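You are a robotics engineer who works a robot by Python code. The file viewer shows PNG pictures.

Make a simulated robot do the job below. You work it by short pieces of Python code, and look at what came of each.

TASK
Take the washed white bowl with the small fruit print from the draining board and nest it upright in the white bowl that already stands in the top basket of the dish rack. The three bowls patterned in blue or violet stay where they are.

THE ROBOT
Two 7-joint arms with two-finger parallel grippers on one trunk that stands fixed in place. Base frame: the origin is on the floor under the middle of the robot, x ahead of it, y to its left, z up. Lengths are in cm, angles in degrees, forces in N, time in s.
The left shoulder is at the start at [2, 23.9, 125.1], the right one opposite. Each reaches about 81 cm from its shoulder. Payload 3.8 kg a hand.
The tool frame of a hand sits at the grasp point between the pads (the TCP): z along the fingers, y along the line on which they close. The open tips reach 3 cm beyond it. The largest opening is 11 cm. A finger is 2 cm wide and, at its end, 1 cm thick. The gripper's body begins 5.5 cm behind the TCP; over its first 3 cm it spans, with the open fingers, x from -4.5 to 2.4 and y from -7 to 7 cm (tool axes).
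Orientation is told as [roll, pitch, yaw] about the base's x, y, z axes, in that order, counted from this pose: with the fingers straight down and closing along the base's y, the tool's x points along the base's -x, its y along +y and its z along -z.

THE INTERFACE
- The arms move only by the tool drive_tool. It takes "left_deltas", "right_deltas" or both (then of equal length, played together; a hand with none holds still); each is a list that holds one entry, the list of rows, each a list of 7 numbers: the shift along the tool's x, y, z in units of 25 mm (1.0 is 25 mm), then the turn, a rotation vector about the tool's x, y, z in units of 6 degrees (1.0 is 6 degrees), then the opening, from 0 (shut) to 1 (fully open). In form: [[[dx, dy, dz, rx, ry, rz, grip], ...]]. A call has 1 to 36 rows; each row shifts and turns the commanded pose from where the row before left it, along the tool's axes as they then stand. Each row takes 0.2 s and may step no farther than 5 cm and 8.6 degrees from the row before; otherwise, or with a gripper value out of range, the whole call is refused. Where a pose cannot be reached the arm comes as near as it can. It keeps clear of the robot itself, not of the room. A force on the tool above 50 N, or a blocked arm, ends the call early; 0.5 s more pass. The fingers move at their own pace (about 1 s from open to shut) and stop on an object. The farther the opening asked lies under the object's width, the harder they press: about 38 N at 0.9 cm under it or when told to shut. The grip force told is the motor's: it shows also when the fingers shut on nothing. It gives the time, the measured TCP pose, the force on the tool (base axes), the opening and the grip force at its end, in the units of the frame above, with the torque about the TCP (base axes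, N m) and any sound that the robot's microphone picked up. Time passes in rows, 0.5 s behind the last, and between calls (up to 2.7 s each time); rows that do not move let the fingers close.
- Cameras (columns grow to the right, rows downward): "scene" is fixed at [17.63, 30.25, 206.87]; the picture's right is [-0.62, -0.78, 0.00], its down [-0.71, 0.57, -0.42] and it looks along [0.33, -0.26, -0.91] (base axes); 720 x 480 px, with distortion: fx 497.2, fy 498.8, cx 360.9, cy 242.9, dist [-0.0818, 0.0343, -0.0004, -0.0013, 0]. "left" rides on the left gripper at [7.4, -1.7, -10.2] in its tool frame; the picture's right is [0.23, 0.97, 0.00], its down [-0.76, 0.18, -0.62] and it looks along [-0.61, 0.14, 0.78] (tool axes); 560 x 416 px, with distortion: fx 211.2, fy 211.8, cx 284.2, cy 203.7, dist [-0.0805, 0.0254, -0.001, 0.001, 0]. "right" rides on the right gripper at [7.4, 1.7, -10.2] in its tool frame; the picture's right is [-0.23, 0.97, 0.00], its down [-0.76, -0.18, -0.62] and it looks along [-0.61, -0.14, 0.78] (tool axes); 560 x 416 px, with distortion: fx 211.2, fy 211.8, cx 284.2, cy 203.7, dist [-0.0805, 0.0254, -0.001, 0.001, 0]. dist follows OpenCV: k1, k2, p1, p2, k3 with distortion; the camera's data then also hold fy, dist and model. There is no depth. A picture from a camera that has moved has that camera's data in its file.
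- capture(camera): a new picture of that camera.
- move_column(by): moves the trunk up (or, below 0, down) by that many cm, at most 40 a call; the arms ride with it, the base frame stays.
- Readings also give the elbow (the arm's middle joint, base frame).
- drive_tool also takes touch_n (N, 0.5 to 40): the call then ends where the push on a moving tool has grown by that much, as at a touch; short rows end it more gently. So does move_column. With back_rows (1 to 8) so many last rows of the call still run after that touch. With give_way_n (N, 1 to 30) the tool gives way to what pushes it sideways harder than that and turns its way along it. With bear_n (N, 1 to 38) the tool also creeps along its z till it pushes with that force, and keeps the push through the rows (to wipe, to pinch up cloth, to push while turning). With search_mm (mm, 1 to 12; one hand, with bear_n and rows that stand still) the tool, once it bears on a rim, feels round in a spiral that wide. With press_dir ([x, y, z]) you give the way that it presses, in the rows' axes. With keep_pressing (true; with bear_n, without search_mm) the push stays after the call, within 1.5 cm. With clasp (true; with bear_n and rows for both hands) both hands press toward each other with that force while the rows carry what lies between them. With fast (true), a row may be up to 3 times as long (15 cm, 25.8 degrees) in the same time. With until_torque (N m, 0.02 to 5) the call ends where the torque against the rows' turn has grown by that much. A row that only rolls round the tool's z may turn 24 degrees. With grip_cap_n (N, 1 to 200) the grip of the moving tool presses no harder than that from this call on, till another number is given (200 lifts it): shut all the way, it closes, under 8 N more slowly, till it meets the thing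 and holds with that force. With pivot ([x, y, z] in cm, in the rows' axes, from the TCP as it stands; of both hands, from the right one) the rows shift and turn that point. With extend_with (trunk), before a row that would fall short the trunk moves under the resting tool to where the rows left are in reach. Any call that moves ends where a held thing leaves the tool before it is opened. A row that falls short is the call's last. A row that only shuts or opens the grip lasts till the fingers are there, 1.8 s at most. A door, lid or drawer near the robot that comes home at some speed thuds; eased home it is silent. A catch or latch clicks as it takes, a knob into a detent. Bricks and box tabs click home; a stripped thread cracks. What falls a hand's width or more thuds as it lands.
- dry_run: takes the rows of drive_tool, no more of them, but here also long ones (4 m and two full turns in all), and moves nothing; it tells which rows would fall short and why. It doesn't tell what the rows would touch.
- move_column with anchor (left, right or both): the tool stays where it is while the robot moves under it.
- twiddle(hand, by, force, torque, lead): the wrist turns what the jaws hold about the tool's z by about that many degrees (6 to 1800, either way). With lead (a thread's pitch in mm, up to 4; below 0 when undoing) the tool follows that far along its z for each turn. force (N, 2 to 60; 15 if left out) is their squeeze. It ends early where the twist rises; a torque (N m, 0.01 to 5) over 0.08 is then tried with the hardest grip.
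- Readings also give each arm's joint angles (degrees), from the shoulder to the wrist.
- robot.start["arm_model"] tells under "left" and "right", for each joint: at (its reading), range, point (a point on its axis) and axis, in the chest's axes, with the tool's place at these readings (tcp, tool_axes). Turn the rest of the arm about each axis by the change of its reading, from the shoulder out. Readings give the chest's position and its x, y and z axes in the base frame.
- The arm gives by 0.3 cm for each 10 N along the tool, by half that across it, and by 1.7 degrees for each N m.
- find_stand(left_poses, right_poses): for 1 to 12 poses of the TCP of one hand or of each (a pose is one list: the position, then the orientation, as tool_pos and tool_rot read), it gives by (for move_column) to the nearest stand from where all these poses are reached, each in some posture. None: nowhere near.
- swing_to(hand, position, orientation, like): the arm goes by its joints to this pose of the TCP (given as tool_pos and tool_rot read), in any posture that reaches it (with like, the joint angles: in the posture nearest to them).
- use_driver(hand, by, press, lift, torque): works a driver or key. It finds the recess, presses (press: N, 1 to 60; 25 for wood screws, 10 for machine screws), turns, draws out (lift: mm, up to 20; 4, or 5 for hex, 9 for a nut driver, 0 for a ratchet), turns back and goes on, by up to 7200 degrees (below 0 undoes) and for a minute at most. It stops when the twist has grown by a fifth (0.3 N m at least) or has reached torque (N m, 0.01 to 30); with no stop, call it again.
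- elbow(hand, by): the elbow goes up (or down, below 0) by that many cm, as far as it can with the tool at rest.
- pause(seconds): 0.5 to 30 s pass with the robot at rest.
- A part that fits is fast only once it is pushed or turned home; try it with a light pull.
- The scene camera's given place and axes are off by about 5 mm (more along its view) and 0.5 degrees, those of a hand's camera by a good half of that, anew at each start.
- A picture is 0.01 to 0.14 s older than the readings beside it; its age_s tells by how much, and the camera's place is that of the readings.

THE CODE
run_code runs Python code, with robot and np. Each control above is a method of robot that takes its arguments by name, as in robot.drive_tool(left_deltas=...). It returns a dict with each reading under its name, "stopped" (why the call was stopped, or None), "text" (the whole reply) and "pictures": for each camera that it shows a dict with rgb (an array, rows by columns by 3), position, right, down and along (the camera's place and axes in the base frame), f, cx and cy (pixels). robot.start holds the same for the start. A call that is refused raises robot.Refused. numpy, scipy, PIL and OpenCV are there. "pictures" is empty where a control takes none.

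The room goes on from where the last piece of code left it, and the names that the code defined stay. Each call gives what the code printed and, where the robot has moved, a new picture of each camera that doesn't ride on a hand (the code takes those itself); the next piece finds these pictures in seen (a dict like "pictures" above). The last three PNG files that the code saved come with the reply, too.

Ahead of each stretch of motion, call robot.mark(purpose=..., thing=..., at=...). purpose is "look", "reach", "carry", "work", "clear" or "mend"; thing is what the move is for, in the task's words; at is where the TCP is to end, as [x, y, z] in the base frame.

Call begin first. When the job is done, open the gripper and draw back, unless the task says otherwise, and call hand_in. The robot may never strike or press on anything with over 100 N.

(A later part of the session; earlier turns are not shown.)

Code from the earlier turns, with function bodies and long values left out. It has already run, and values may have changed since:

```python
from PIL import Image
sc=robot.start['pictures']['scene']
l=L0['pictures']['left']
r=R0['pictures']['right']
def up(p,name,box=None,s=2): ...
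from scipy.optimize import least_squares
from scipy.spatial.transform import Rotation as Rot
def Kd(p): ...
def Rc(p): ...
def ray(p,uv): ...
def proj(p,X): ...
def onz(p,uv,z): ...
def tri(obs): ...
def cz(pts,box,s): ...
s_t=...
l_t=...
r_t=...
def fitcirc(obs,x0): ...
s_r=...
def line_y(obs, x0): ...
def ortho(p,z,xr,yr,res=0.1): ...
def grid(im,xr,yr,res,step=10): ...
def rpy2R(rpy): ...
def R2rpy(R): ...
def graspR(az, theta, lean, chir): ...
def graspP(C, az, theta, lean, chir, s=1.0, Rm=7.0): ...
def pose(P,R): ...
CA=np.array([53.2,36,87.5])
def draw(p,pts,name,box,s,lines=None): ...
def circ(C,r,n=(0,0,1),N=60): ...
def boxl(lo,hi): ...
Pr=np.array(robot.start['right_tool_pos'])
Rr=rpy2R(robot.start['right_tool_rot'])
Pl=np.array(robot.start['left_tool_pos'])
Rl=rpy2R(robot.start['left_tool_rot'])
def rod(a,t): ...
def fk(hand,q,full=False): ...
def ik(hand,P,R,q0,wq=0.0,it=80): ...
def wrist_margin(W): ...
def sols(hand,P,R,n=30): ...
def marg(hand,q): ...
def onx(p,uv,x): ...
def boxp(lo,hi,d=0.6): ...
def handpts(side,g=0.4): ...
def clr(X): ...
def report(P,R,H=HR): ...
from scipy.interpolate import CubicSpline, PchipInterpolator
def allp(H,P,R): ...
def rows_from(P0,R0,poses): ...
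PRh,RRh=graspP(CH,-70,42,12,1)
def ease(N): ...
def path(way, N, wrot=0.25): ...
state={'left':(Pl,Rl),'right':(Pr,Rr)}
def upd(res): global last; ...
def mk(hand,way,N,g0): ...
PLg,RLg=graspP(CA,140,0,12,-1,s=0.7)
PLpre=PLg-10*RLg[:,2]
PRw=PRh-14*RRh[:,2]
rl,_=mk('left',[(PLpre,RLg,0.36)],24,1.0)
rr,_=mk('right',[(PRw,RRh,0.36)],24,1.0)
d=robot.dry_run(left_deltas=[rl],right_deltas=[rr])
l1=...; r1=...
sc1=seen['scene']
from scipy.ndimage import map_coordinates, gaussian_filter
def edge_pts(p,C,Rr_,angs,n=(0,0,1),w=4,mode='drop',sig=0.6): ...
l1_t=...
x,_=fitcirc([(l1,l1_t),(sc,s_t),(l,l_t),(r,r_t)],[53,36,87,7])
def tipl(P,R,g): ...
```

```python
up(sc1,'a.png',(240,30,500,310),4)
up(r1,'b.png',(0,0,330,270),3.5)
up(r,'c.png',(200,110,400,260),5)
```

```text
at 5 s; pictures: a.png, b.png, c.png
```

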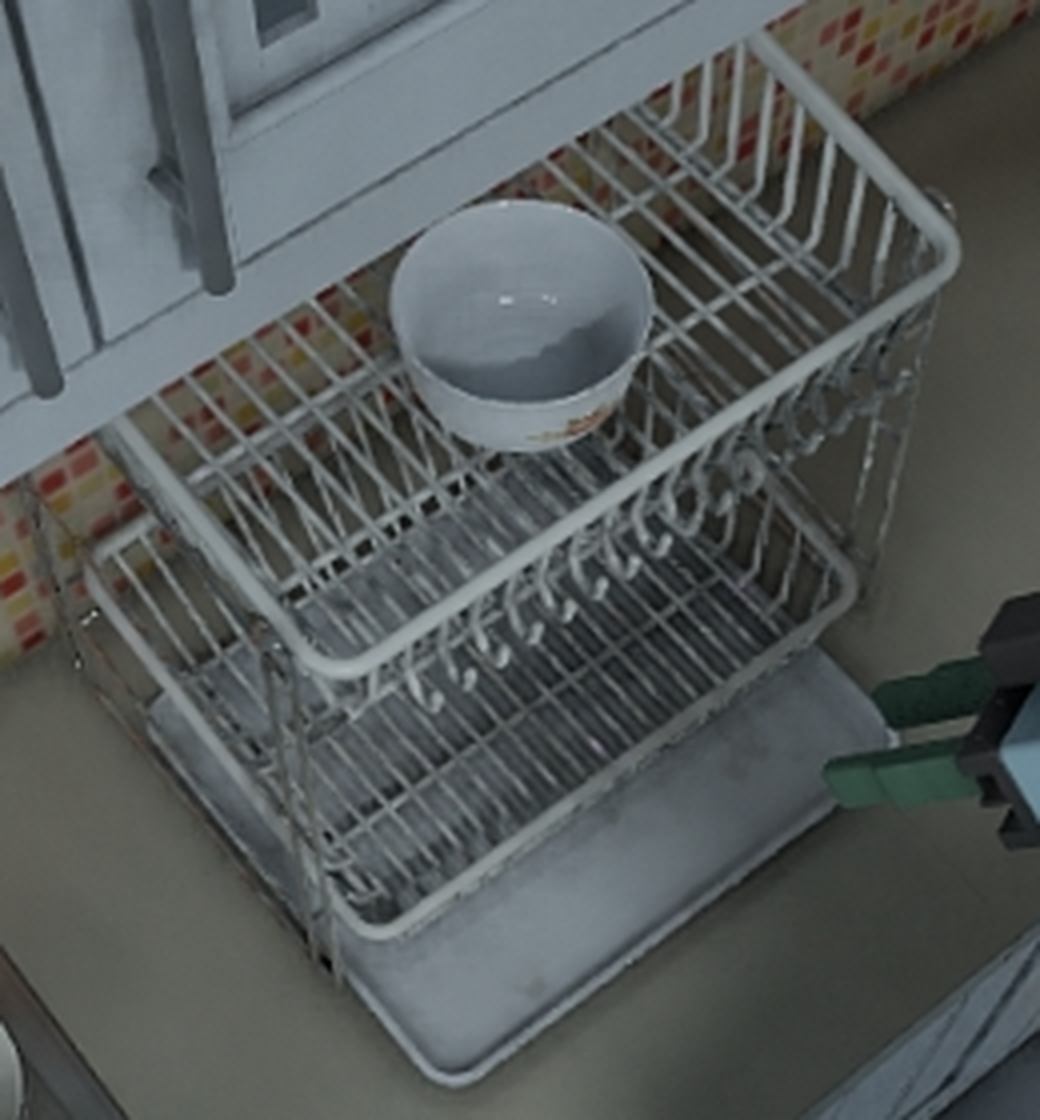

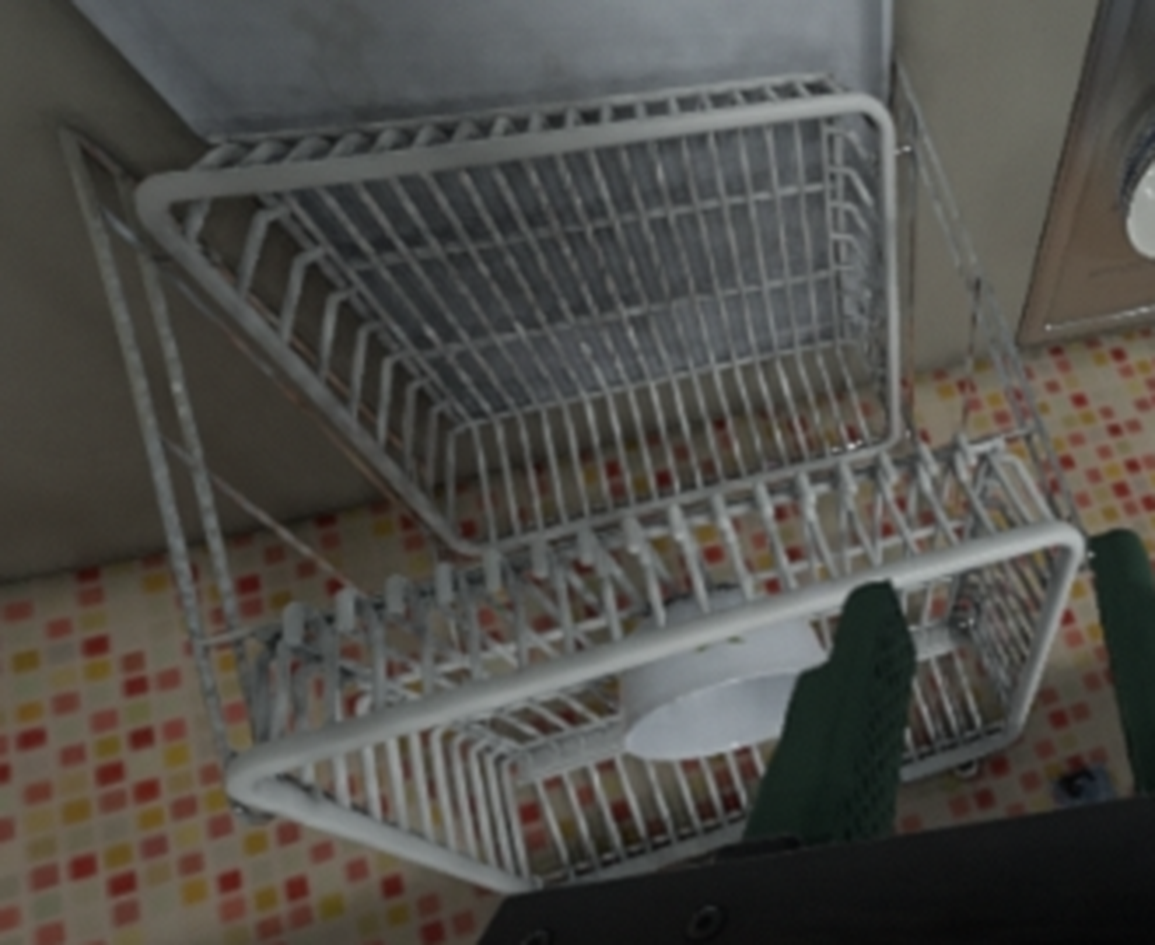

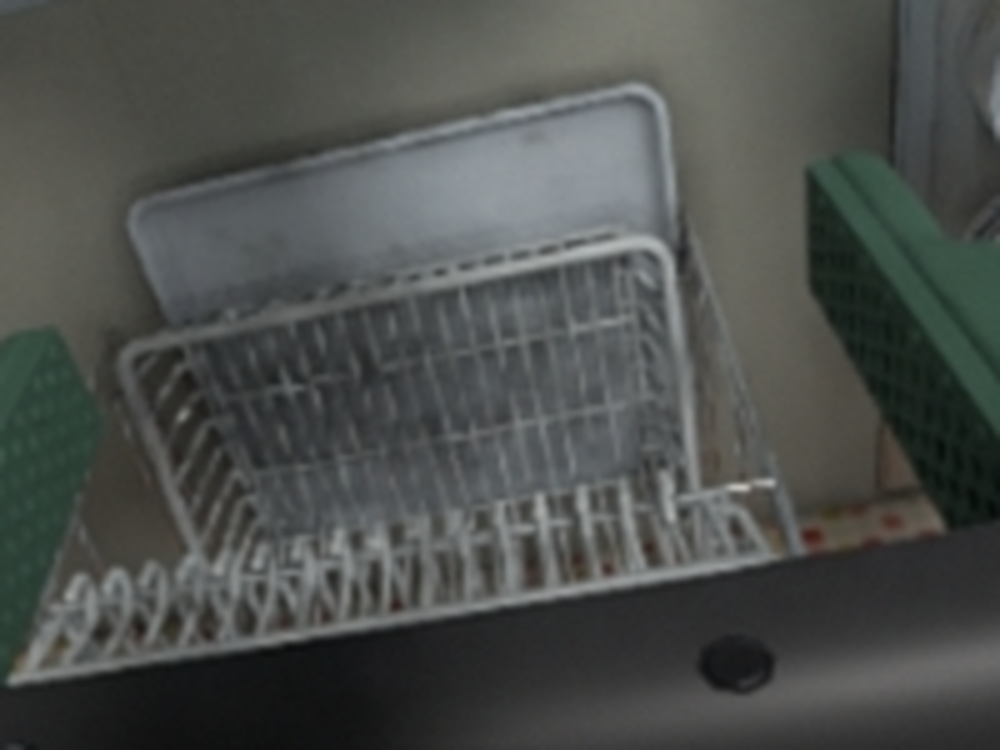

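```python
def upb(p,name,box,s,gain=1.5,gam=0.8):
    im=np.array(Image.fromarray(p['rgb']).crop(box).resize((int((box[2]-box[0])*s),int((box[3]-box[1])*s)),Image.LANCZOS)).astype(float)/255
    Image.fromarray((np.clip(im**gam*gain,0,1)*255).astype(np.uint8)).save(name)
upb(l,'a.png',(70,130,510,345),3)
upb(r,'b.png',(90,125,530,340),3)
```

```text
at 5 s; pictures: a.png, b.png
```

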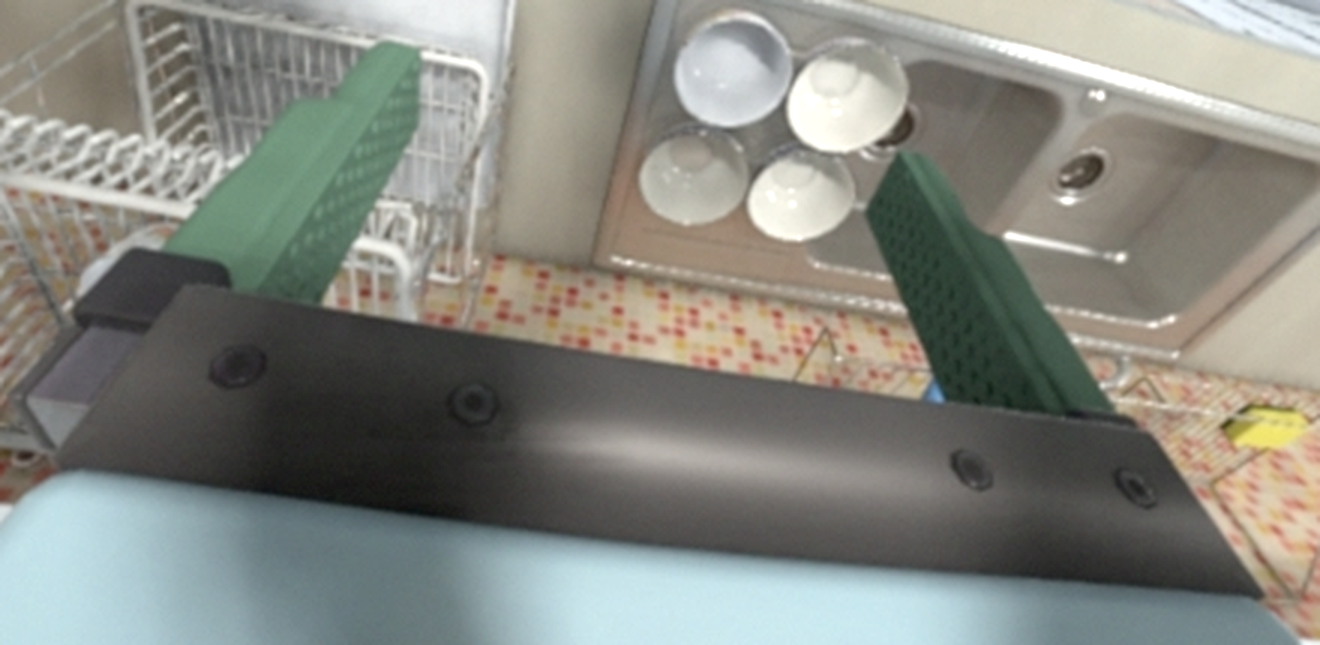

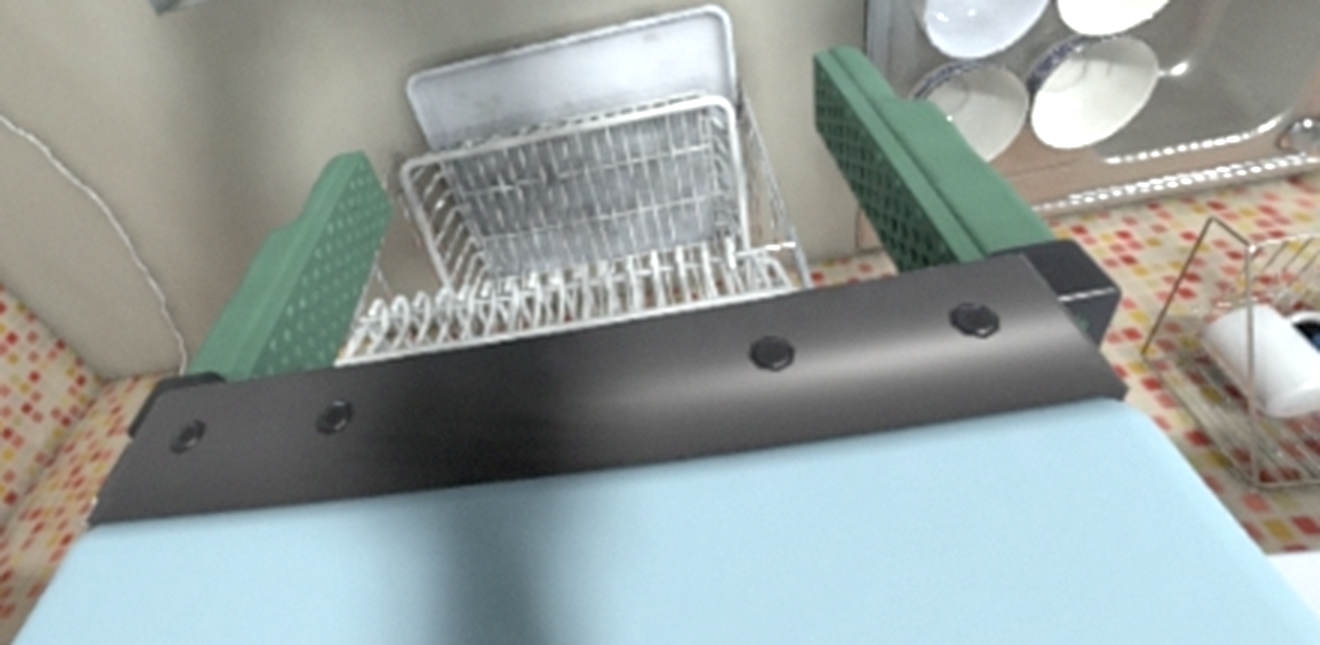

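```python
def corr(p,d):
    q=dict(p); Rm=Rc(p); Rn=(Rot.from_rotvec(np.radians(d[3:6])).as_matrix().T)@Rm
    q['position']=np.array(p['position'])+d[:3]@Rm; q['right'],q['down'],q['along']=Rn; return q
def toolcam(side):
    s=1 if side=='right' else -1
    al=np.array([-0.6066,-0.1410*s,0.7823]); rt=np.array([-0.2265*s*1.0,0.974,0]); rt=np.array([-0.2265*s,0.974,0])
    al/=np.linalg.norm(al); rt-=al*(rt@al); rt/=np.linalg.norm(rt)
    q={k:v for k,v in l.items() if k!='rgb'}; q.update(position=np.array([7.36,1.71*s,-10.2]),right=rt,down=np.cross(al,rt),along=al); return q
for nm,p,(P,R) in [('l0',l,(Pl,Rl)),('r0',r,(Pr,Rr)),('l1',l1,state['left']),('r1',r1,state['right'])]:
    print(nm,R.T@(p['position']-P),np.round(Rc(p)@R,3).tolist())
pics={'s':(sc,'S'),'l0':(l,'L'),'r0':(r,'R'),'l1':(l1,'L'),'r1':(r1,'R'),'tl':(toolcam('left'),'L'),'tr':(toolcam('right'),'R')}
S4=lambda pts:cz(pts,(240,30),4); F2=lambda pts:cz(pts,(0,0),2); R35=lambda pts:cz(pts,(0,0),3.5); R5=lambda pts:cz(pts,(200,110),5); L4=lambda pts:cz(pts,(0,90),4)
LA=lambda pts:cz(pts,(70,130),3); RA=lambda pts:cz(pts,(90,125),3); SB=lambda pts:cz(pts,(110,250),5)
# lines: name -> (axis, [other coord name, z name]), observations
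LINES={
 'railF':('y','railx','railz',{'s':S4([(380,655),(500,572),(620,491),(740,410),(860,329),(920,288)]),'r1':R35([(280,757),(450,699),(620,649),(780,601),(1010,539)]),'l0':L4([(110,370),(300,401),(520,437),(775,488)])}),
 'railL':('x','raily1','railz',{'s':S4([(125,430),(200,522),(290,635)]),'r1':R35([(1070,570),(1045,640),(1018,715)])}),
 'railR':('x','raily0','railz',{'s':S4([(770,50),(850,140),(925,218)]),'r1':R35([(290,808),(400,849),(490,880)]),'l0':L4([(85,420),(150,565),(215,700)])}),
 'lowF':('y','lowx','lowz',{'s':S4([(420,915),(600,790),(800,648)]),'r1':R35([(200,182),(500,147),(820,106)]),'l0':L4([(500,164),(750,208),(880,237)]),'r0':R5([(170,341),(400,290),(610,247)])}),
 'lowL':('x','lowy1','lowz',{'s':S4([(110,605),(200,722),(330,888)]),'r1':R35([(887,150),(891,280),(895,410)]),'r0':R5([(672,290),(693,470)]),'l0':L4([(921,300),(903,510)])}),
 'lowR':('x','lowy0','lowz',{'s':S4([(770,485),(835,558)]),'r1':R35([(170,238),(300,380),(440,530)]),'r0':R5([(135,395),(195,550)]),'l0':L4([(458,200),(480,335)])}),
 'cab':('y','cabx','cabz',{'s':cz([(0,525),(870,5)],(240,20),4),'l0':F2([(2,585),(145,595),(1010,688),(1118,700)]),'r0':F2([(2,715),(170,697),(1025,620),(1118,615)]),'r1':F2([(2,800),(135,753),(880,431),(1118,326)])}),
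 'sinkR':('x','sinky','ctz',{'s':np.vstack([SB([(600,10),(800,285),(1000,550)]),F2([(420,455)])]),'l0':F2([(582,250),(538,425)]),'r0':F2([(758,200),(756,280)]),'r1':R35([(1103,5),(1018,335)]),'l1':F2([(360,8),(180,197),(92,283)])}),
 'ctrF':('y','ctrx','ctz',{'s':F2([(650,812),(440,958),(1080,455)]),'l1':F2([(823,10),(860,290),(892,540)])}),
}
CIRC={'A':{'s':s_t,'l0':l_t,'r0':r_t,'l1':l1_t},
      'B':{'s':s_r,'r1':cz([(186,618),(215,575),(280,523),(380,478),(500,440),(620,416),(680,415),(600,612),(500,637),(400,660),(300,671),(230,665)],(160,150),10)}}
TOOL=[('tl',LA([(237,367),(474,403),(972,469),(1136,487)])),('tr',RA([(188,436),(335,417),(772,353),(975,320)]))]
TIPS=[('tl',10.99,LA([(420,48),(902,152),(419,122),(866,209)])),('tr',10.99,RA([(362,151),(815,54),(393,207),(816,129)])),
      ('tl',3.99,np.vstack([cz([(317,84),(619,152)],(200,140),5),[[np.nan]*2],cz([(576,258)],(200,140),5)])),('tr',4.0,np.vstack([cz([(322,180),(604,116),(360,290)],(190,130),5),[[np.nan]*2]]))]
V0=dict(railx=60.7,railz=121.5,raily1=6,raily0=-37,lowx=58,lowz=93,lowy1=6,lowy0=-37,cabx=64,cabz=143.7,sinky=25,ctz=82,ctrx=34,yaw=0,
        Ax=53,Ay=36,Az=89,Ar=7.2,Bx=72,By=-15,Bz=123,Br=7,sx=2.3,sz=-6.2,sy1=2,sy2=4,tx=0.95,tz=2.9,tg=0)
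def BA(extra=None,verbose=True):
    names=list(V0); x0=np.r_[np.zeros(18),[V0[k] for k in names]]
    def res(x,tag=False):
        D={'S':x[:6],'L':x[6:12],'R':x[12:18]}; v=dict(zip(names,x[18:])); out=[]
        C={k:corr(p,D[c]) for k,(p,c) in pics.items()}
        out.append(('prior',np.r_[D['S']/[.35,.35,.6,.35,.35,.35],D['L']/([.2]*3+[.22]*3),D['R']/([.2]*3+[.22]*3),v['yaw']/0.5,(v['tx']-0.97)/0.06,(v['tz']-2.92)/0.1,v['tg']/0.05]))
        Y=Rot.from_euler('z',v['yaw'],degrees=True).as_matrix()
        for nm,(axn,a,zn,obs) in LINES.items():
            X0=Y@(np.array([v[a],0,v[zn]]) if axn=='y' else np.array([0,v[a],v[zn]])); dr=Y[:,1] if axn=='y' else Y[:,0]
            for k,uv in obs.items():
                n=np.cross(X0-C[k]['position'],dr); n/=np.linalg.norm(n)
                out.append((nm+k,ray(C[k],uv)@n*C[k]['f']/0.7))
        for nm,obs in CIRC.items():
            cc=circ((v[nm+'x'],v[nm+'y'],v[nm+'z']),v[nm+'r'],N=241)
            for k,uv in obs.items():
                out.append((nm+k,curve_dist(proj(C[k],cc),uv)/0.6))
        for k,uv in TOOL:
            X=[(v['sx'],y,v['sz']) for y in (-v['sy2'],-v['sy1'],v['sy1'],v['sy2'])]
            out.append(('scr'+k,(proj(C[k],X)-uv).ravel()/0.7))
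        for k,g,uv in TIPS:
            h=g/2+v['tg']; X=[(v['tx'],-h,v['tz']),(v['tx'],h,v['tz']),(-v['tx'],-h,v['tz']),(-v['tx'],h,v['tz'])]
            e=(proj(C[k],X)-uv).ravel(); out.append(('tip'+k,e[~np.isnan(e)]/1.0))
        if extra: out+=extra(C,v,D)
        return out if tag else np.concatenate([o for _,o in out])
    s=least_squares(res,x0,loss='soft_l1',f_scale=1.5)
    sd=np.sqrt(np.diag(np.linalg.inv(s.jac.T@s.jac)))
    if verbose:
        print('S',s.x[:6],'L',s.x[6:12],'R',s.x[12:18])
        print({k:(round(float(a),2),round(float(b),2)) for k,a,b in zip(names,s.x[18:],sd[18:])})
        print({k:round(float(np.sqrt(np.mean(o**2))),1) for k,o in res(s.x,True)})
    return {'S':s.x[:6],'L':s.x[6:12],'R':s.x[12:18]},dict(zip(names,s.x[18:]))
def curve_dist(c,uv):
    a=c[:-1];b=c[1:]; d=b-a; L2=(d**2).sum(1)+1e-12
    w=uv[:,None,:]-a[None]; t=np.clip((w*d).sum(2)/L2,0,1); e=w-t[...,None]*d; dist=np.linalg.norm(e,axis=2); i=dist.argmin(1); j=np.arange(len(uv))
    sg=np.sign(d[i,0]*w[j,i,1]-d[i,1]*w[j,i,0]); return dist[j,i]*sg
D,V=BA()
```

```text
l0 [  7.26  -1.66 -10.14] [[0.227, 0.974, 0.001], [-0.762, 0.178, -0.623], [-0.607, 0.141, 0.782]]
r0 [  7.27   1.54 -10.32] [[-0.226, 0.974, -0.001], [-0.762, -0.177, -0.623], [-0.607, -0.14, 0.782]]
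l1 [  7.32  -1.78 -10.33] [[0.228, 0.974, -0.001], [-0.761, 0.178, -0.624], [-0.608, 0.143, 0.781]]
r1 [  7.2    1.63 -10.13] [[-0.228, 0.974, -0.002], [-0.762, -0.179, -0.622], [-0.606, -0.14, 0.783]]
S [-0.1   0.79  0.02  0.05  0.06 -0.04] L [-0.39 -0.28  0.54  0.05 -0.11 -0.01] R [-0.05  0.11 -0.4  -0.22  0.01  0.13]
{'railx': (59.05, 0.21), 'railz': (122.27, 0.19), 'raily1': (6.93, 0.22), 'raily0': (-37.64, 0.46), 'lowx': (57.96, 0.25), 'lowz': (90.26, 0.42), 'lowy1': (6.53, 0.2), 'lowy0': (-35.96, 0.38), 'cabx': (63.18, 0.21), 'cabz': (143.93, 0.13), 'sinky': (25.34, 0.18), 'ctz': (81.88, 0.25), 'ctrx': (34.47, 0.14), 'yaw': (-0.25, 0.14), 'Ax': (52.76, 0.09), 'Ay': (35.66, 0.05), 'Az': (89.28, 0.16), 'Ar': (7.19, 0.04), 'Bx': (71.41, 0.23), 'By': (-15.07, 0.14), 'Bz': (123.03, 0.13), 'Br': (6.96, 0.05), 'sx': (2.25, 0.07), 'sz': (-6.29, 0.11), 'sy1': (2.47, 0.04), 'sy2': (4.5, 0.06), 'tx': (0.93, 0.02), 'tz': (2.9, 0.09), 'tg': (0.02, 0.03)}
{'prior': 1.1, 'railFs': 0.8, 'railFr1': 2.2, 'railFl0': 0.7, 'railLs': 2.0, 'railLr1': 7.9, 'railRs': 3.9, 'railRr1': 6.3, 'railRl0': 5.4, 'lowFs': 0.9, 'lowFr1': 0.1, 'lowFl0': 0.9, 'lowFr0': 0.5, 'lowLs': 1.4, 'lowLr1': 2.4, 'lowLr0': 0.6, 'lowLl0': 0.1, 'lowRs': 1.5, 'lowRr1': 3.6, 'lowRr0': 2.1, 'lowRl0': 1.8, 'cabs': 0.2, 'cabl0': 0.8, 'cabr0': 0.8, 'cabr1': 2.7, 'sinkRs': 1.2, 'sinkRl0': 1.3, 'sinkRr0': 1.3, 'sinkRr1': 1.1, 'sinkRl1': 1.0, 'ctrFs': 4.0, 'ctrFl1': 0.9, 'As': 0.6, 'Al0': 1.0, 'Ar0': 0.7, 'Al1': 0.9, 'Bs': 0.4, 'Br1': 0.4, 'scrtl': 0.3, 'scrtr': 0.2, 'tiptl': 0.6, 'tiptr': 0.7}
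at 5 s; pictures: none, as the robot has not moved
```

```python
V0.update(slope=0,ryaw=0,lslope=0,Bnx=0,Bny=0)
LINES['ctrF'][3]['s']=F2([(650,815),(440,958)])
def linegeo(nm,v):
    axn,a,zn,_=LINES[nm]
    rack=nm[:3] in('rai','low')
    Y=Rot.from_euler('z',v['ryaw'] if rack else v['yaw'],degrees=True).as_matrix()
    if axn=='y': return np.array([v[a],-15,v[zn]]),Y[:,1]
    sl=np.radians(v['slope']) if nm[:3]=='rai' else (np.radians(v['lslope']) if rack else 0)
    return np.array([v['railx'] if nm[:3]=='rai' else 58,v[a],v[zn]]),Y@np.array([np.cos(sl),0,np.sin(sl)])
def BA(extra=None,verbose=True):
    names=list(V0); x0=np.r_[np.zeros(18),[V0[k] for k in names]]
    def res(x,tag=False):
        D={'S':x[:6],'L':x[6:12],'R':x[12:18]}; v=dict(zip(names,x[18:])); out=[]
        C={k:corr(p,D[c]) for k,(p,c) in pics.items()}
        out.append(('prior',np.r_[D['S']/[.35,.35,.6,.35,.35,.35],D['L']/([.22]*3+[.22]*3),D['R']/([.22]*3+[.22]*3),v['yaw']/0.5,(v['tx']-0.97)/0.06,(v['tz']-2.92)/0.1,v['tg']/0.05]))
        for nm,(axn,a,zn,obs) in LINES.items():
            X0,dr=linegeo(nm,v)
            for k,uv in obs.items():
                n=np.cross(X0-C[k]['position'],dr); n/=np.linalg.norm(n)
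                out.append((nm+k,ray(C[k],uv)@n*C[k]['f']/0.7))
        for nm,obs in CIRC.items():
            n=(np.radians(v.get(nm+'nx',0)),np.radians(v.get(nm+'ny',0)),1)
            cc=circ((v[nm+'x'],v[nm+'y'],v[nm+'z']),v.get(nm+'r',v['Ar']),n,N=241)
            for k,uv in obs.items():
                out.append((nm+k,curve_dist(proj(C[k],cc),uv)/0.6))
        for k,uv in TOOL:
            X=[(v['sx'],y,v['sz']) for y in (-v['sy2'],-v['sy1'],v['sy1'],v['sy2'])]
            out.append(('scr'+k,(proj(C[k],X)-uv).ravel()/0.7))
        for k,g,uv in TIPS:
            h=g/2+v['tg']; X=[(v['tx'],-h,v['tz']),(v['tx'],h,v['tz']),(-v['tx'],-h,v['tz']),(-v['tx'],h,v['tz'])]
            e=(proj(C[k],X)-uv).ravel(); out.append(('tip'+k,e[~np.isnan(e)]/1.0))
        if extra: out+=extra(C,v,D)
        return out if tag else np.concatenate([o for _,o in out])
    s=least_squares(res,x0,loss='soft_l1',f_scale=1.5)
    sd=np.sqrt(np.diag(np.linalg.inv(s.jac.T@s.jac)))
    if verbose:
        print('S',s.x[:6],'L',s.x[6:12],'R',s.x[12:18])
        print({k:(round(float(a),2),round(float(b),2)) for k,a,b in zip(names,s.x[18:],sd[18:])})
        print({k:round(float(np.sqrt(np.mean(o**2))),1) for k,o in res(s.x,True)})
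    return {'S':s.x[:6],'L':s.x[6:12],'R':s.x[12:18]},dict(zip(names,s.x[18:]))
D,V=BA()
def scene_lines(v):
    o=[]
    for nm in LINES:
        X0,dr=linegeo(nm,v); t=np.linspace(-25,25,30) if LINES[nm][0]=='y' else np.linspace(0,30,20)
        o.append(X0+np.outer(t,dr))
    o.append(circ((v['Bx'],v['By'],v['Bz']),v.get('Br',v['Ar']),(np.radians(v['Bnx']),np.radians(v['Bny']),1)))
    return o
draw(corr(r1,D['R']),[],'a.png',(0,0,330,270),3.5,scene_lines(V))
draw(corr(sc1,D['S']),[],'b.png',(240,30,500,310),4,scene_lines(V))
```

```text
S [ 0.02  0.44 -0.28  0.03 -0.01 -0.26] L [-0.39 -0.27  0.38 -0.05 -0.15 -0.1 ] R [-0.05  0.11 -0.58 -0.32 -0.    0.12]
{'railx': (59.73, 0.21), 'railz': (121.71, 0.14), 'raily1': (6.59, 0.12), 'raily0': (-37.16, 0.24), 'lowx': (59.0, 0.28), 'lowz': (88.44, 0.45), 'lowy1': (6.21, 0.11), 'lowy0': (-36.71, 0.25), 'cabx': (63.5, 0.22), 'cabz': (144.06, 0.14), 'sinky': (25.01, 0.11), 'ctz': (81.99, 0.25), 'ctrx': (34.6, 0.21), 'yaw': (-0.04, 0.16), 'Ax': (52.77, 0.09), 'Ay': (35.61, 0.05), 'Az': (89.4, 0.16), 'Ar': (7.21, 0.04), 'Bx': (71.95, 0.23), 'By': (-15.35, 0.14), 'Bz': (122.89, 0.13), 'Br': (6.98, 0.06), 'sx': (2.29, 0.07), 'sz': (-6.39, 0.11), 'sy1': (2.5, 0.04), 'sy2': (4.56, 0.06), 'tx': (0.94, 0.02), 'tz': (2.88, 0.09), 'tg': (0.06, 0.03), 'slope': (9.22, 0.61), 'ryaw': (0.11, 0.21), 'lslope': (8.34, 1.15), 'Bnx': (-0.08, 0.54), 'Bny': (0.48, 0.69)}
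{'prior': 1.0, 'railFs': 0.4, 'railFr1': 1.0, 'railFl0': 0.6, 'railLs': 0.4, 'railLr1': 1.4, 'railRs': 0.7, 'railRr1': 0.7, 'railRl0': 0.5, 'lowFs': 1.2, 'lowFr1': 0.6, 'lowFl0': 0.7, 'lowFr0': 0.4, 'lowLs': 0.3, 'lowLr1': 0.2, 'lowLr0': 0.2, 'lowLl0': 0.7, 'lowRs': 0.2, 'lowRr1': 0.8, 'lowRr0': 0.5, 'lowRl0': 0.7, 'cabs': 0.0, 'cabl0': 0.9, 'cabr0': 0.7, 'cabr1': 2.5, 'sinkRs': 1.2, 'sinkRl0': 1.3, 'sinkRr0': 0.9, 'sinkRr1': 1.0, 'sinkRl1': 0.8, 'ctrFs': 5.8, 'ctrFl1': 0.9, 'As': 0.5, 'Al0': 1.0, 'Ar0': 0.5, 'Al1': 0.8, 'Bs': 0.5, 'Br1': 0.4, 'scrtl': 0.2, 'scrtr': 0.2, 'tiptl': 0.4, 'tiptr': 0.6}
at 5 s; pictures: a.png, b.png
```

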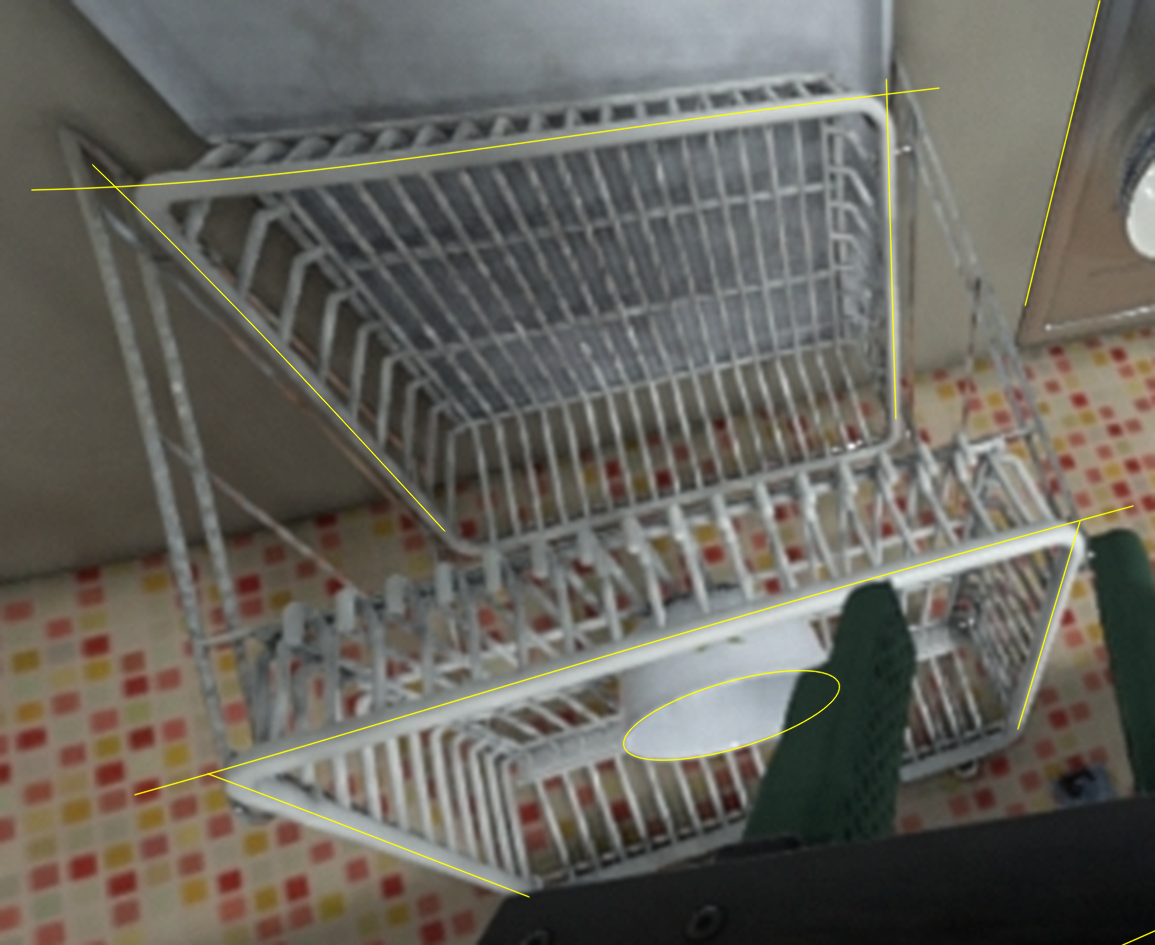

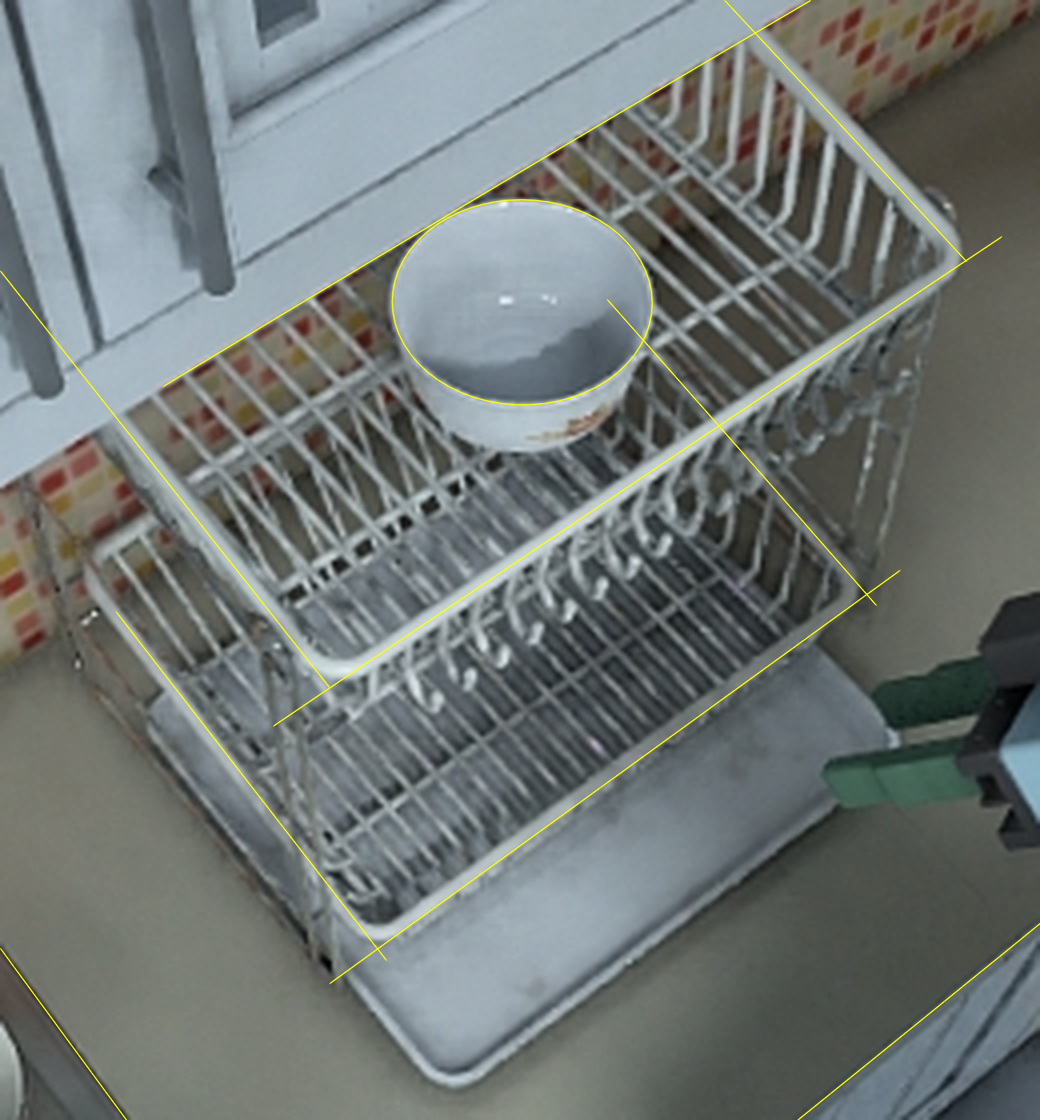

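```python
CA=np.array([V['Ax'],V['Ay'],V['Az']])
PLg,RLg=graspP(CA,140,0,10,-1,s=0.3,Rm=6.97)
print(pose(PLg,RLg))
rl,_=mk('left',[(PLg,RLg,0.36)],8,0.36)
rl+= [[0,0,0,0,0,0,0.36]]+[[0,0,0,0,0,0,0.0]]
robot.mark(purpose='reach',thing='white bowl with the small fruit print',at=[float(v) for v in PLg])
upd(robot.drive_tool(left_deltas=[rl]))
l2=robot.capture(camera='left')['pictures']['left']; up(l2,'l2.png'); st2=dict(state)
```

```text
[47.391828895208114, 40.127595987851464, 89.69676752106957, -9.999999999999995, 0.0, 49.999999999999986]
left max step cm/deg 1.62 0.36
t: 8.3
left_tool_pos: [47.25, 39.97, 89.88]
left_tool_rot: [-10.7, -0.3, 49.9]
left_ft_force: [0.8, -1.1, -0.2]
left_mean force: [-0.42, -0.68, 0.52]
left_ft_torque: [-0.12, -0.15, 0.0]
left_grip_width: 0.27
left_grip_force: 37.5
left_joint angles: [91.4, 60.0, -122.7, 86.8, 95.9, -48.2, 73.9]
left_elbow: [20.04, 50.37, 124.08]
right_tool_pos: [36.15, -7.49, 134.95]
right_tool_rot: [16.2, -40.8, 9.0]
right_ft_force: [0.7, 0.4, 0.1]
right_mean force: [-0.05, 0.03, 0.19]
right_ft_torque: [0.02, 0.01, 0.0]
right_grip_width: 4.0
right_grip_force: 0.0
right_joint angles: [137.6, 42.7, -92.5, 124.1, -78.7, 67.6, -107.0]
right_elbow: [19.29, -43.38, 144.05]
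left joints allow a turn about the tool's z of: [240.0, -100.0]
trunk travel left (down, up): [-34.8, 22.2]
chest position: [-0.05, -0.05, 125.16]
chest axes: [[1.0, 0.0, 0.0], [0.0, 1.0, 0.0001], [0.0, -0.0001, 1.0]]
at 8 s; pictures: scene, l2.png
```

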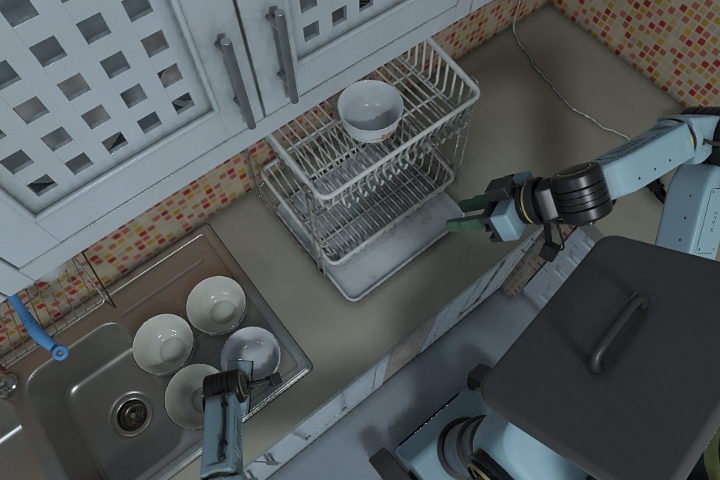

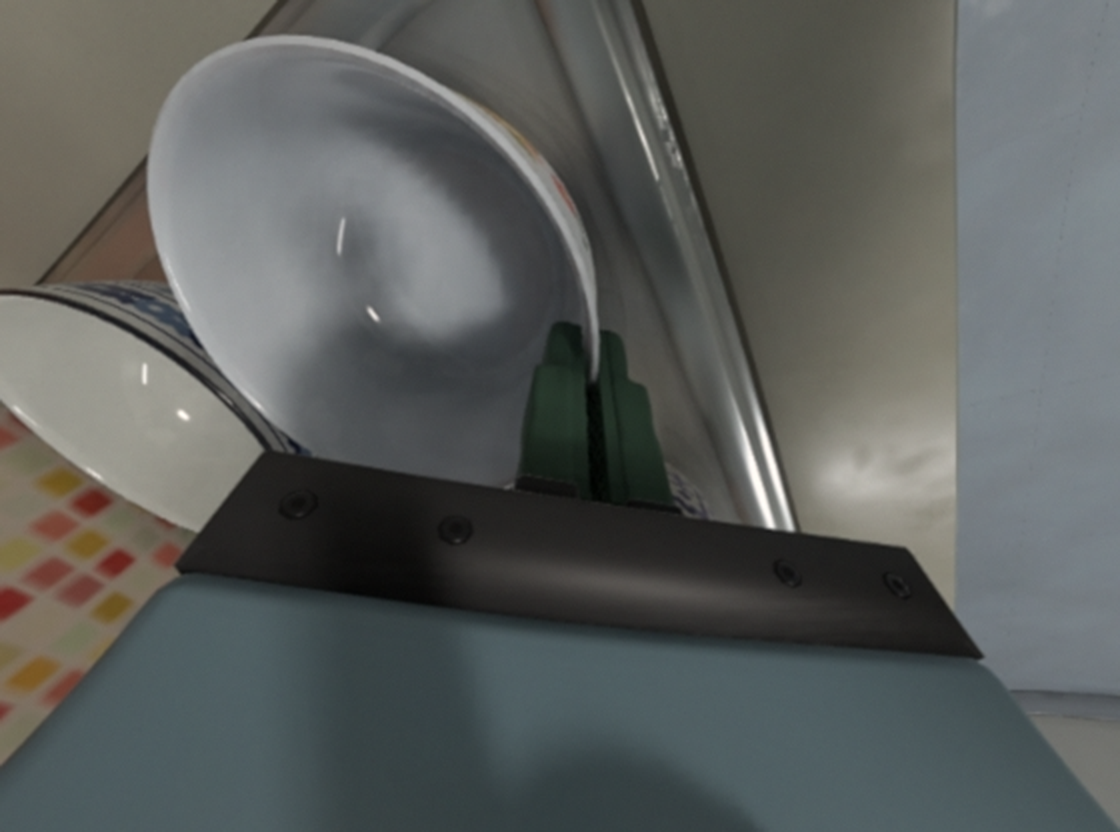

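```python
def sil_depth(p,uv,C,ds):
    # for each silhouette ray: its distance from the axis at each depth below the rim -> r(d) <= min
    return np.array([[np.hypot(*(onz(p,[u],C[2]-d)[0][:2]-C[:2])) for d in ds] for u in uv])
CB0=np.array([V['Bx'],V['By'],V['Bz']]); ds=np.arange(0,9.1,1)
r1c=corr(r1,D['R']); scc=corr(sc1,D['S'])
print(ds)
print(sil_depth(r1c,cz([(178,560),(172,490),(175,435),(215,300),(245,255),(330,205),(470,168),(755,355),(712,262)],(160,150),10),CB0,ds))
print(sil_depth(scc,S4([(408,372),(430,410),(470,441),(525,451),(580,438),(615,405),(637,365)]),CB0,ds))
ENV=dict(rail=(59.7,121.7,0.65),cab=(63.5,144.0))
CB=CB0+[0,0,2.3]
for th in (42,45,48,51,54):
    for az in (-130,-120,-110,-100):
        P,R=graspP(CB,az,th,13,1,Rm=6.97)
        print(th,az,report(P,R)[0],report(P+[-0.5,0,6.3],R)[1])
```

```text
[0. 1. 2. 3. 4. 5. 6. 7. 8. 9.]
[[ 8.05  6.88  6.79  7.81  9.59 11.79 14.22 16.78 19.42 22.11]
 [10.5   8.6   7.15  6.45  6.76  7.94  9.69 11.76 14.   16.35]
 [12.44 10.39  8.54  7.05  6.19  6.21  7.12  8.64 10.51 12.56]
 [16.54 14.53 12.54 10.61  8.75  7.03  5.58  4.67  4.62  5.45]
 [17.65 15.68 13.72 11.78  9.88  8.03  6.29  4.79  3.79  3.75]
 [18.44 16.49 14.54 12.6  10.66  8.73  6.81  4.92  3.11  1.69]
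 [18.57 16.63 14.7  12.76 10.84  8.92  7.02  5.17  3.41  2.05]
 [ 9.83  8.12  7.03  6.86  7.68  9.23 11.2  13.42 15.78 18.22]
 [13.86 11.86 10.    8.37  7.16  6.57  6.79  7.74  9.19 10.96]]
[[7.78 7.35 6.97 6.68 6.46 6.34 6.31 6.39 6.56 6.81]
 [8.83 8.22 7.65 7.1  6.6  6.15 5.77 5.47 5.26 5.16]
 [9.75 9.05 8.35 7.66 6.98 6.31 5.66 5.04 4.45 3.91]
 [9.98 9.25 8.51 7.78 7.05 6.32 5.59 4.87 4.14 3.41]
 [9.61 8.92 8.25 7.59 6.95 6.33 5.74 5.19 4.69 4.26]
 [8.52 7.95 7.41 6.92 6.49 6.12 5.83 5.63 5.53 5.54]
 [7.49 7.13 6.85 6.65 6.55 6.54 6.63 6.82 7.09 7.44]]
42 -130 ('body', 4.9) ('conn', 1.3)
42 -120 ('body', 4.7) ('conn', 0.8)
42 -110 ('body', 4.9) ('conn', 0.2)
42 -100 ('cam', 5.4) ('conn', 0.0)
45 -130 ('body', 4.6) ('conn', 1.7)
45 -120 ('body', 4.4) ('conn', 1.4)
45 -110 ('body', 4.6) ('conn', 0.8)
45 -100 ('cam', 4.9) ('conn', 0.1)
48 -130 ('cam', 4.3) ('conn', 2.2)
48 -120 ('body', 4.1) ('conn', 1.9)
48 -110 ('body', 4.2) ('conn', 1.4)
48 -100 ('cam', 4.3) ('conn', 0.8)
51 -130 ('cam', 3.7) ('conn', 2.7)
51 -120 ('body', 3.8) ('conn', 2.4)
51 -110 ('body', 3.9) ('conn', 2.0)
51 -100 ('cam', 3.8) ('conn', 1.4)
54 -130 ('cam', 3.0) ('body', 3.1)
54 -120 ('cam', 3.4) ('conn', 3.0)
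54 -110 ('cam', 3.5) ('conn', 2.6)
54 -100 ('cam', 3.3) ('conn', 2.0)
at 8 s; pictures: none, as the robot has not moved
```

```python
CH=np.array([43,5,125.])
PLh,RLh=graspP(CH,125,0,13,-1,s=0.3,Rm=6.97)
P0,R0=state['left']
_,Rmid=graspP(CH,140,0,13,-1)
way=[(P0+[-0.4,-0.5,4],Rmid,0),(P0+[-2.2,-3.5,12],Rmid,0),(PLh,RLh,0)]
rl,ps=mk('left',way,28,0)
print(np.array([p[0] for p in ps])[::3])
d=robot.dry_run(left_deltas=[rl]); print(d['text'])
if 'every row' in d['text']:
    robot.mark(purpose='carry',thing='white bowl with the small fruit print',at=[float(v) for v in PLh])
    upd(robot.drive_tool(left_deltas=[rl+[[0,0,0,0,0,0,0]]*2]))
    print(pose(PLh,RLh))
    l3=robot.capture(camera='left')['pictures']['left']; r3=robot.capture(camera='right')['pictures']['right']; st3=dict(state)
    up(l3,'l3.png');up(r3,'r3.png')
```

```text
left max step cm/deg 2.65 1.31
[[ 47.24  39.96  90.03]
 [ 47.05  39.73  92.24]
 [ 46.33  38.73  96.74]
 [ 44.89  36.09 102.56]
 [ 43.43  32.14 108.56]
 [ 41.98  26.99 114.39]
 [ 40.71  21.27 119.24]
 [ 39.75  15.94 122.69]
 [ 39.16  12.14 124.66]
 [ 38.96  10.76 125.29]]
every row is in reach
t: 14.3
left_tool_pos: [39.31, 10.79, 125.22]
left_tool_rot: [-12.6, 0.1, 35.2]
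left_ft_force: [-0.4, 0.2, -2.6]
left_mean force: [-0.22, 0.61, -3.21]
left_ft_torque: [0.16, 0.13, 0.0]
left_grip_width: 0.26
left_grip_force: 37.7
left_joint angles: [124.9, 37.6, -98.3, 109.2, 116.9, -81.6, 105.9]
left_elbow: [24.53, 41.14, 140.23]
right_tool_pos: [36.17, -7.48, 134.95]
right_tool_rot: [16.2, -40.8, 9.0]
right_ft_force: [0.9, 0.6, -0.7]
right_mean force: [-0.08, -0.25, -0.43]
right_ft_torque: [0.02, 0.0, -0.04]
right_grip_width: 4.0
right_grip_force: 0.2
right_joint angles: [137.6, 42.7, -92.4, 124.0, -78.6, 67.7, -107.0]
right_elbow: [19.61, -43.71, 143.68]
left joints allow a turn about the tool's z of: [280.0, -90.0]
trunk travel left (down, up): [-34.8, 22.2]
chest position: [0.06, -0.09, 125.08]
chest axes: [[1.0, 0.0, -0.0002], [0.0, 1.0, 0.0], [0.0002, 0.0, 1.0]]
[38.963464251402016, 10.764770483503494, 125.29231101943557, -13.0, 1.2722218725854067e-14, 35.000000000000014]
at 14 s; pictures: scene, l3.png, r3.png
```

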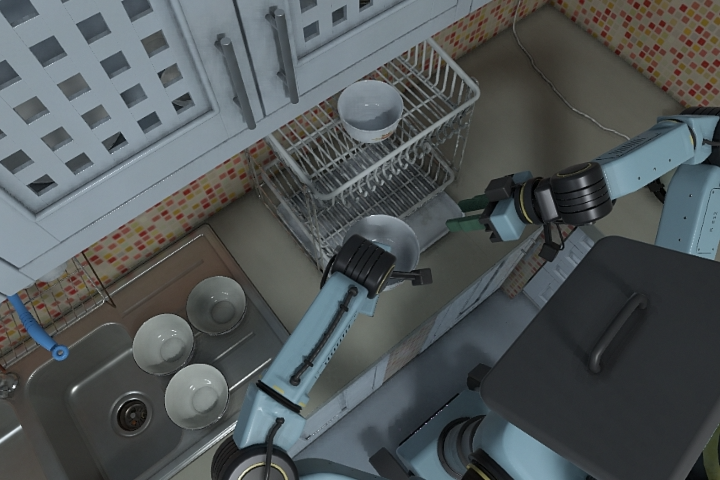

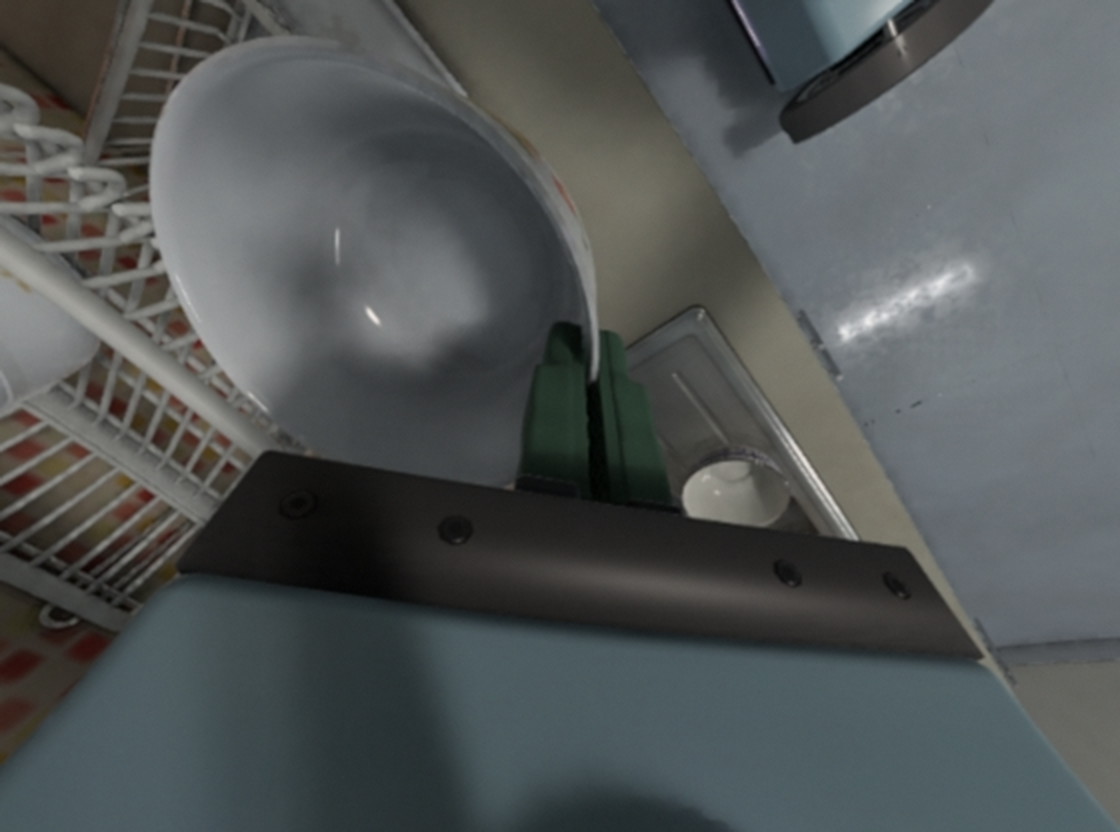

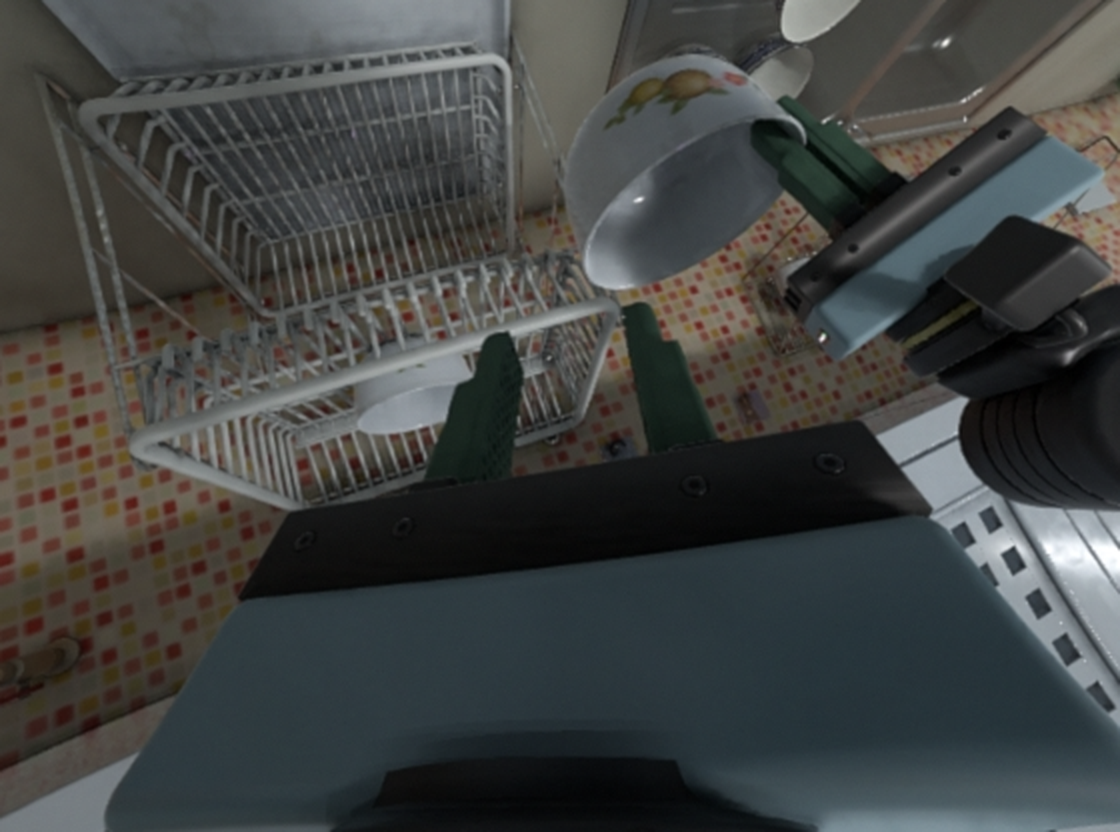

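```python
sc3=seen['scene']
upb(r3,'a.png',(270,15,420,155),7,1.4,0.85)
upb(sc3,'b.png',(310,200,440,300),8,1.3,0.85)
upb(l3,'c.png',(0,0,320,260),3.5,1.4,0.85)
```

```text
at 14 s; pictures: a.png, b.png, c.png
```

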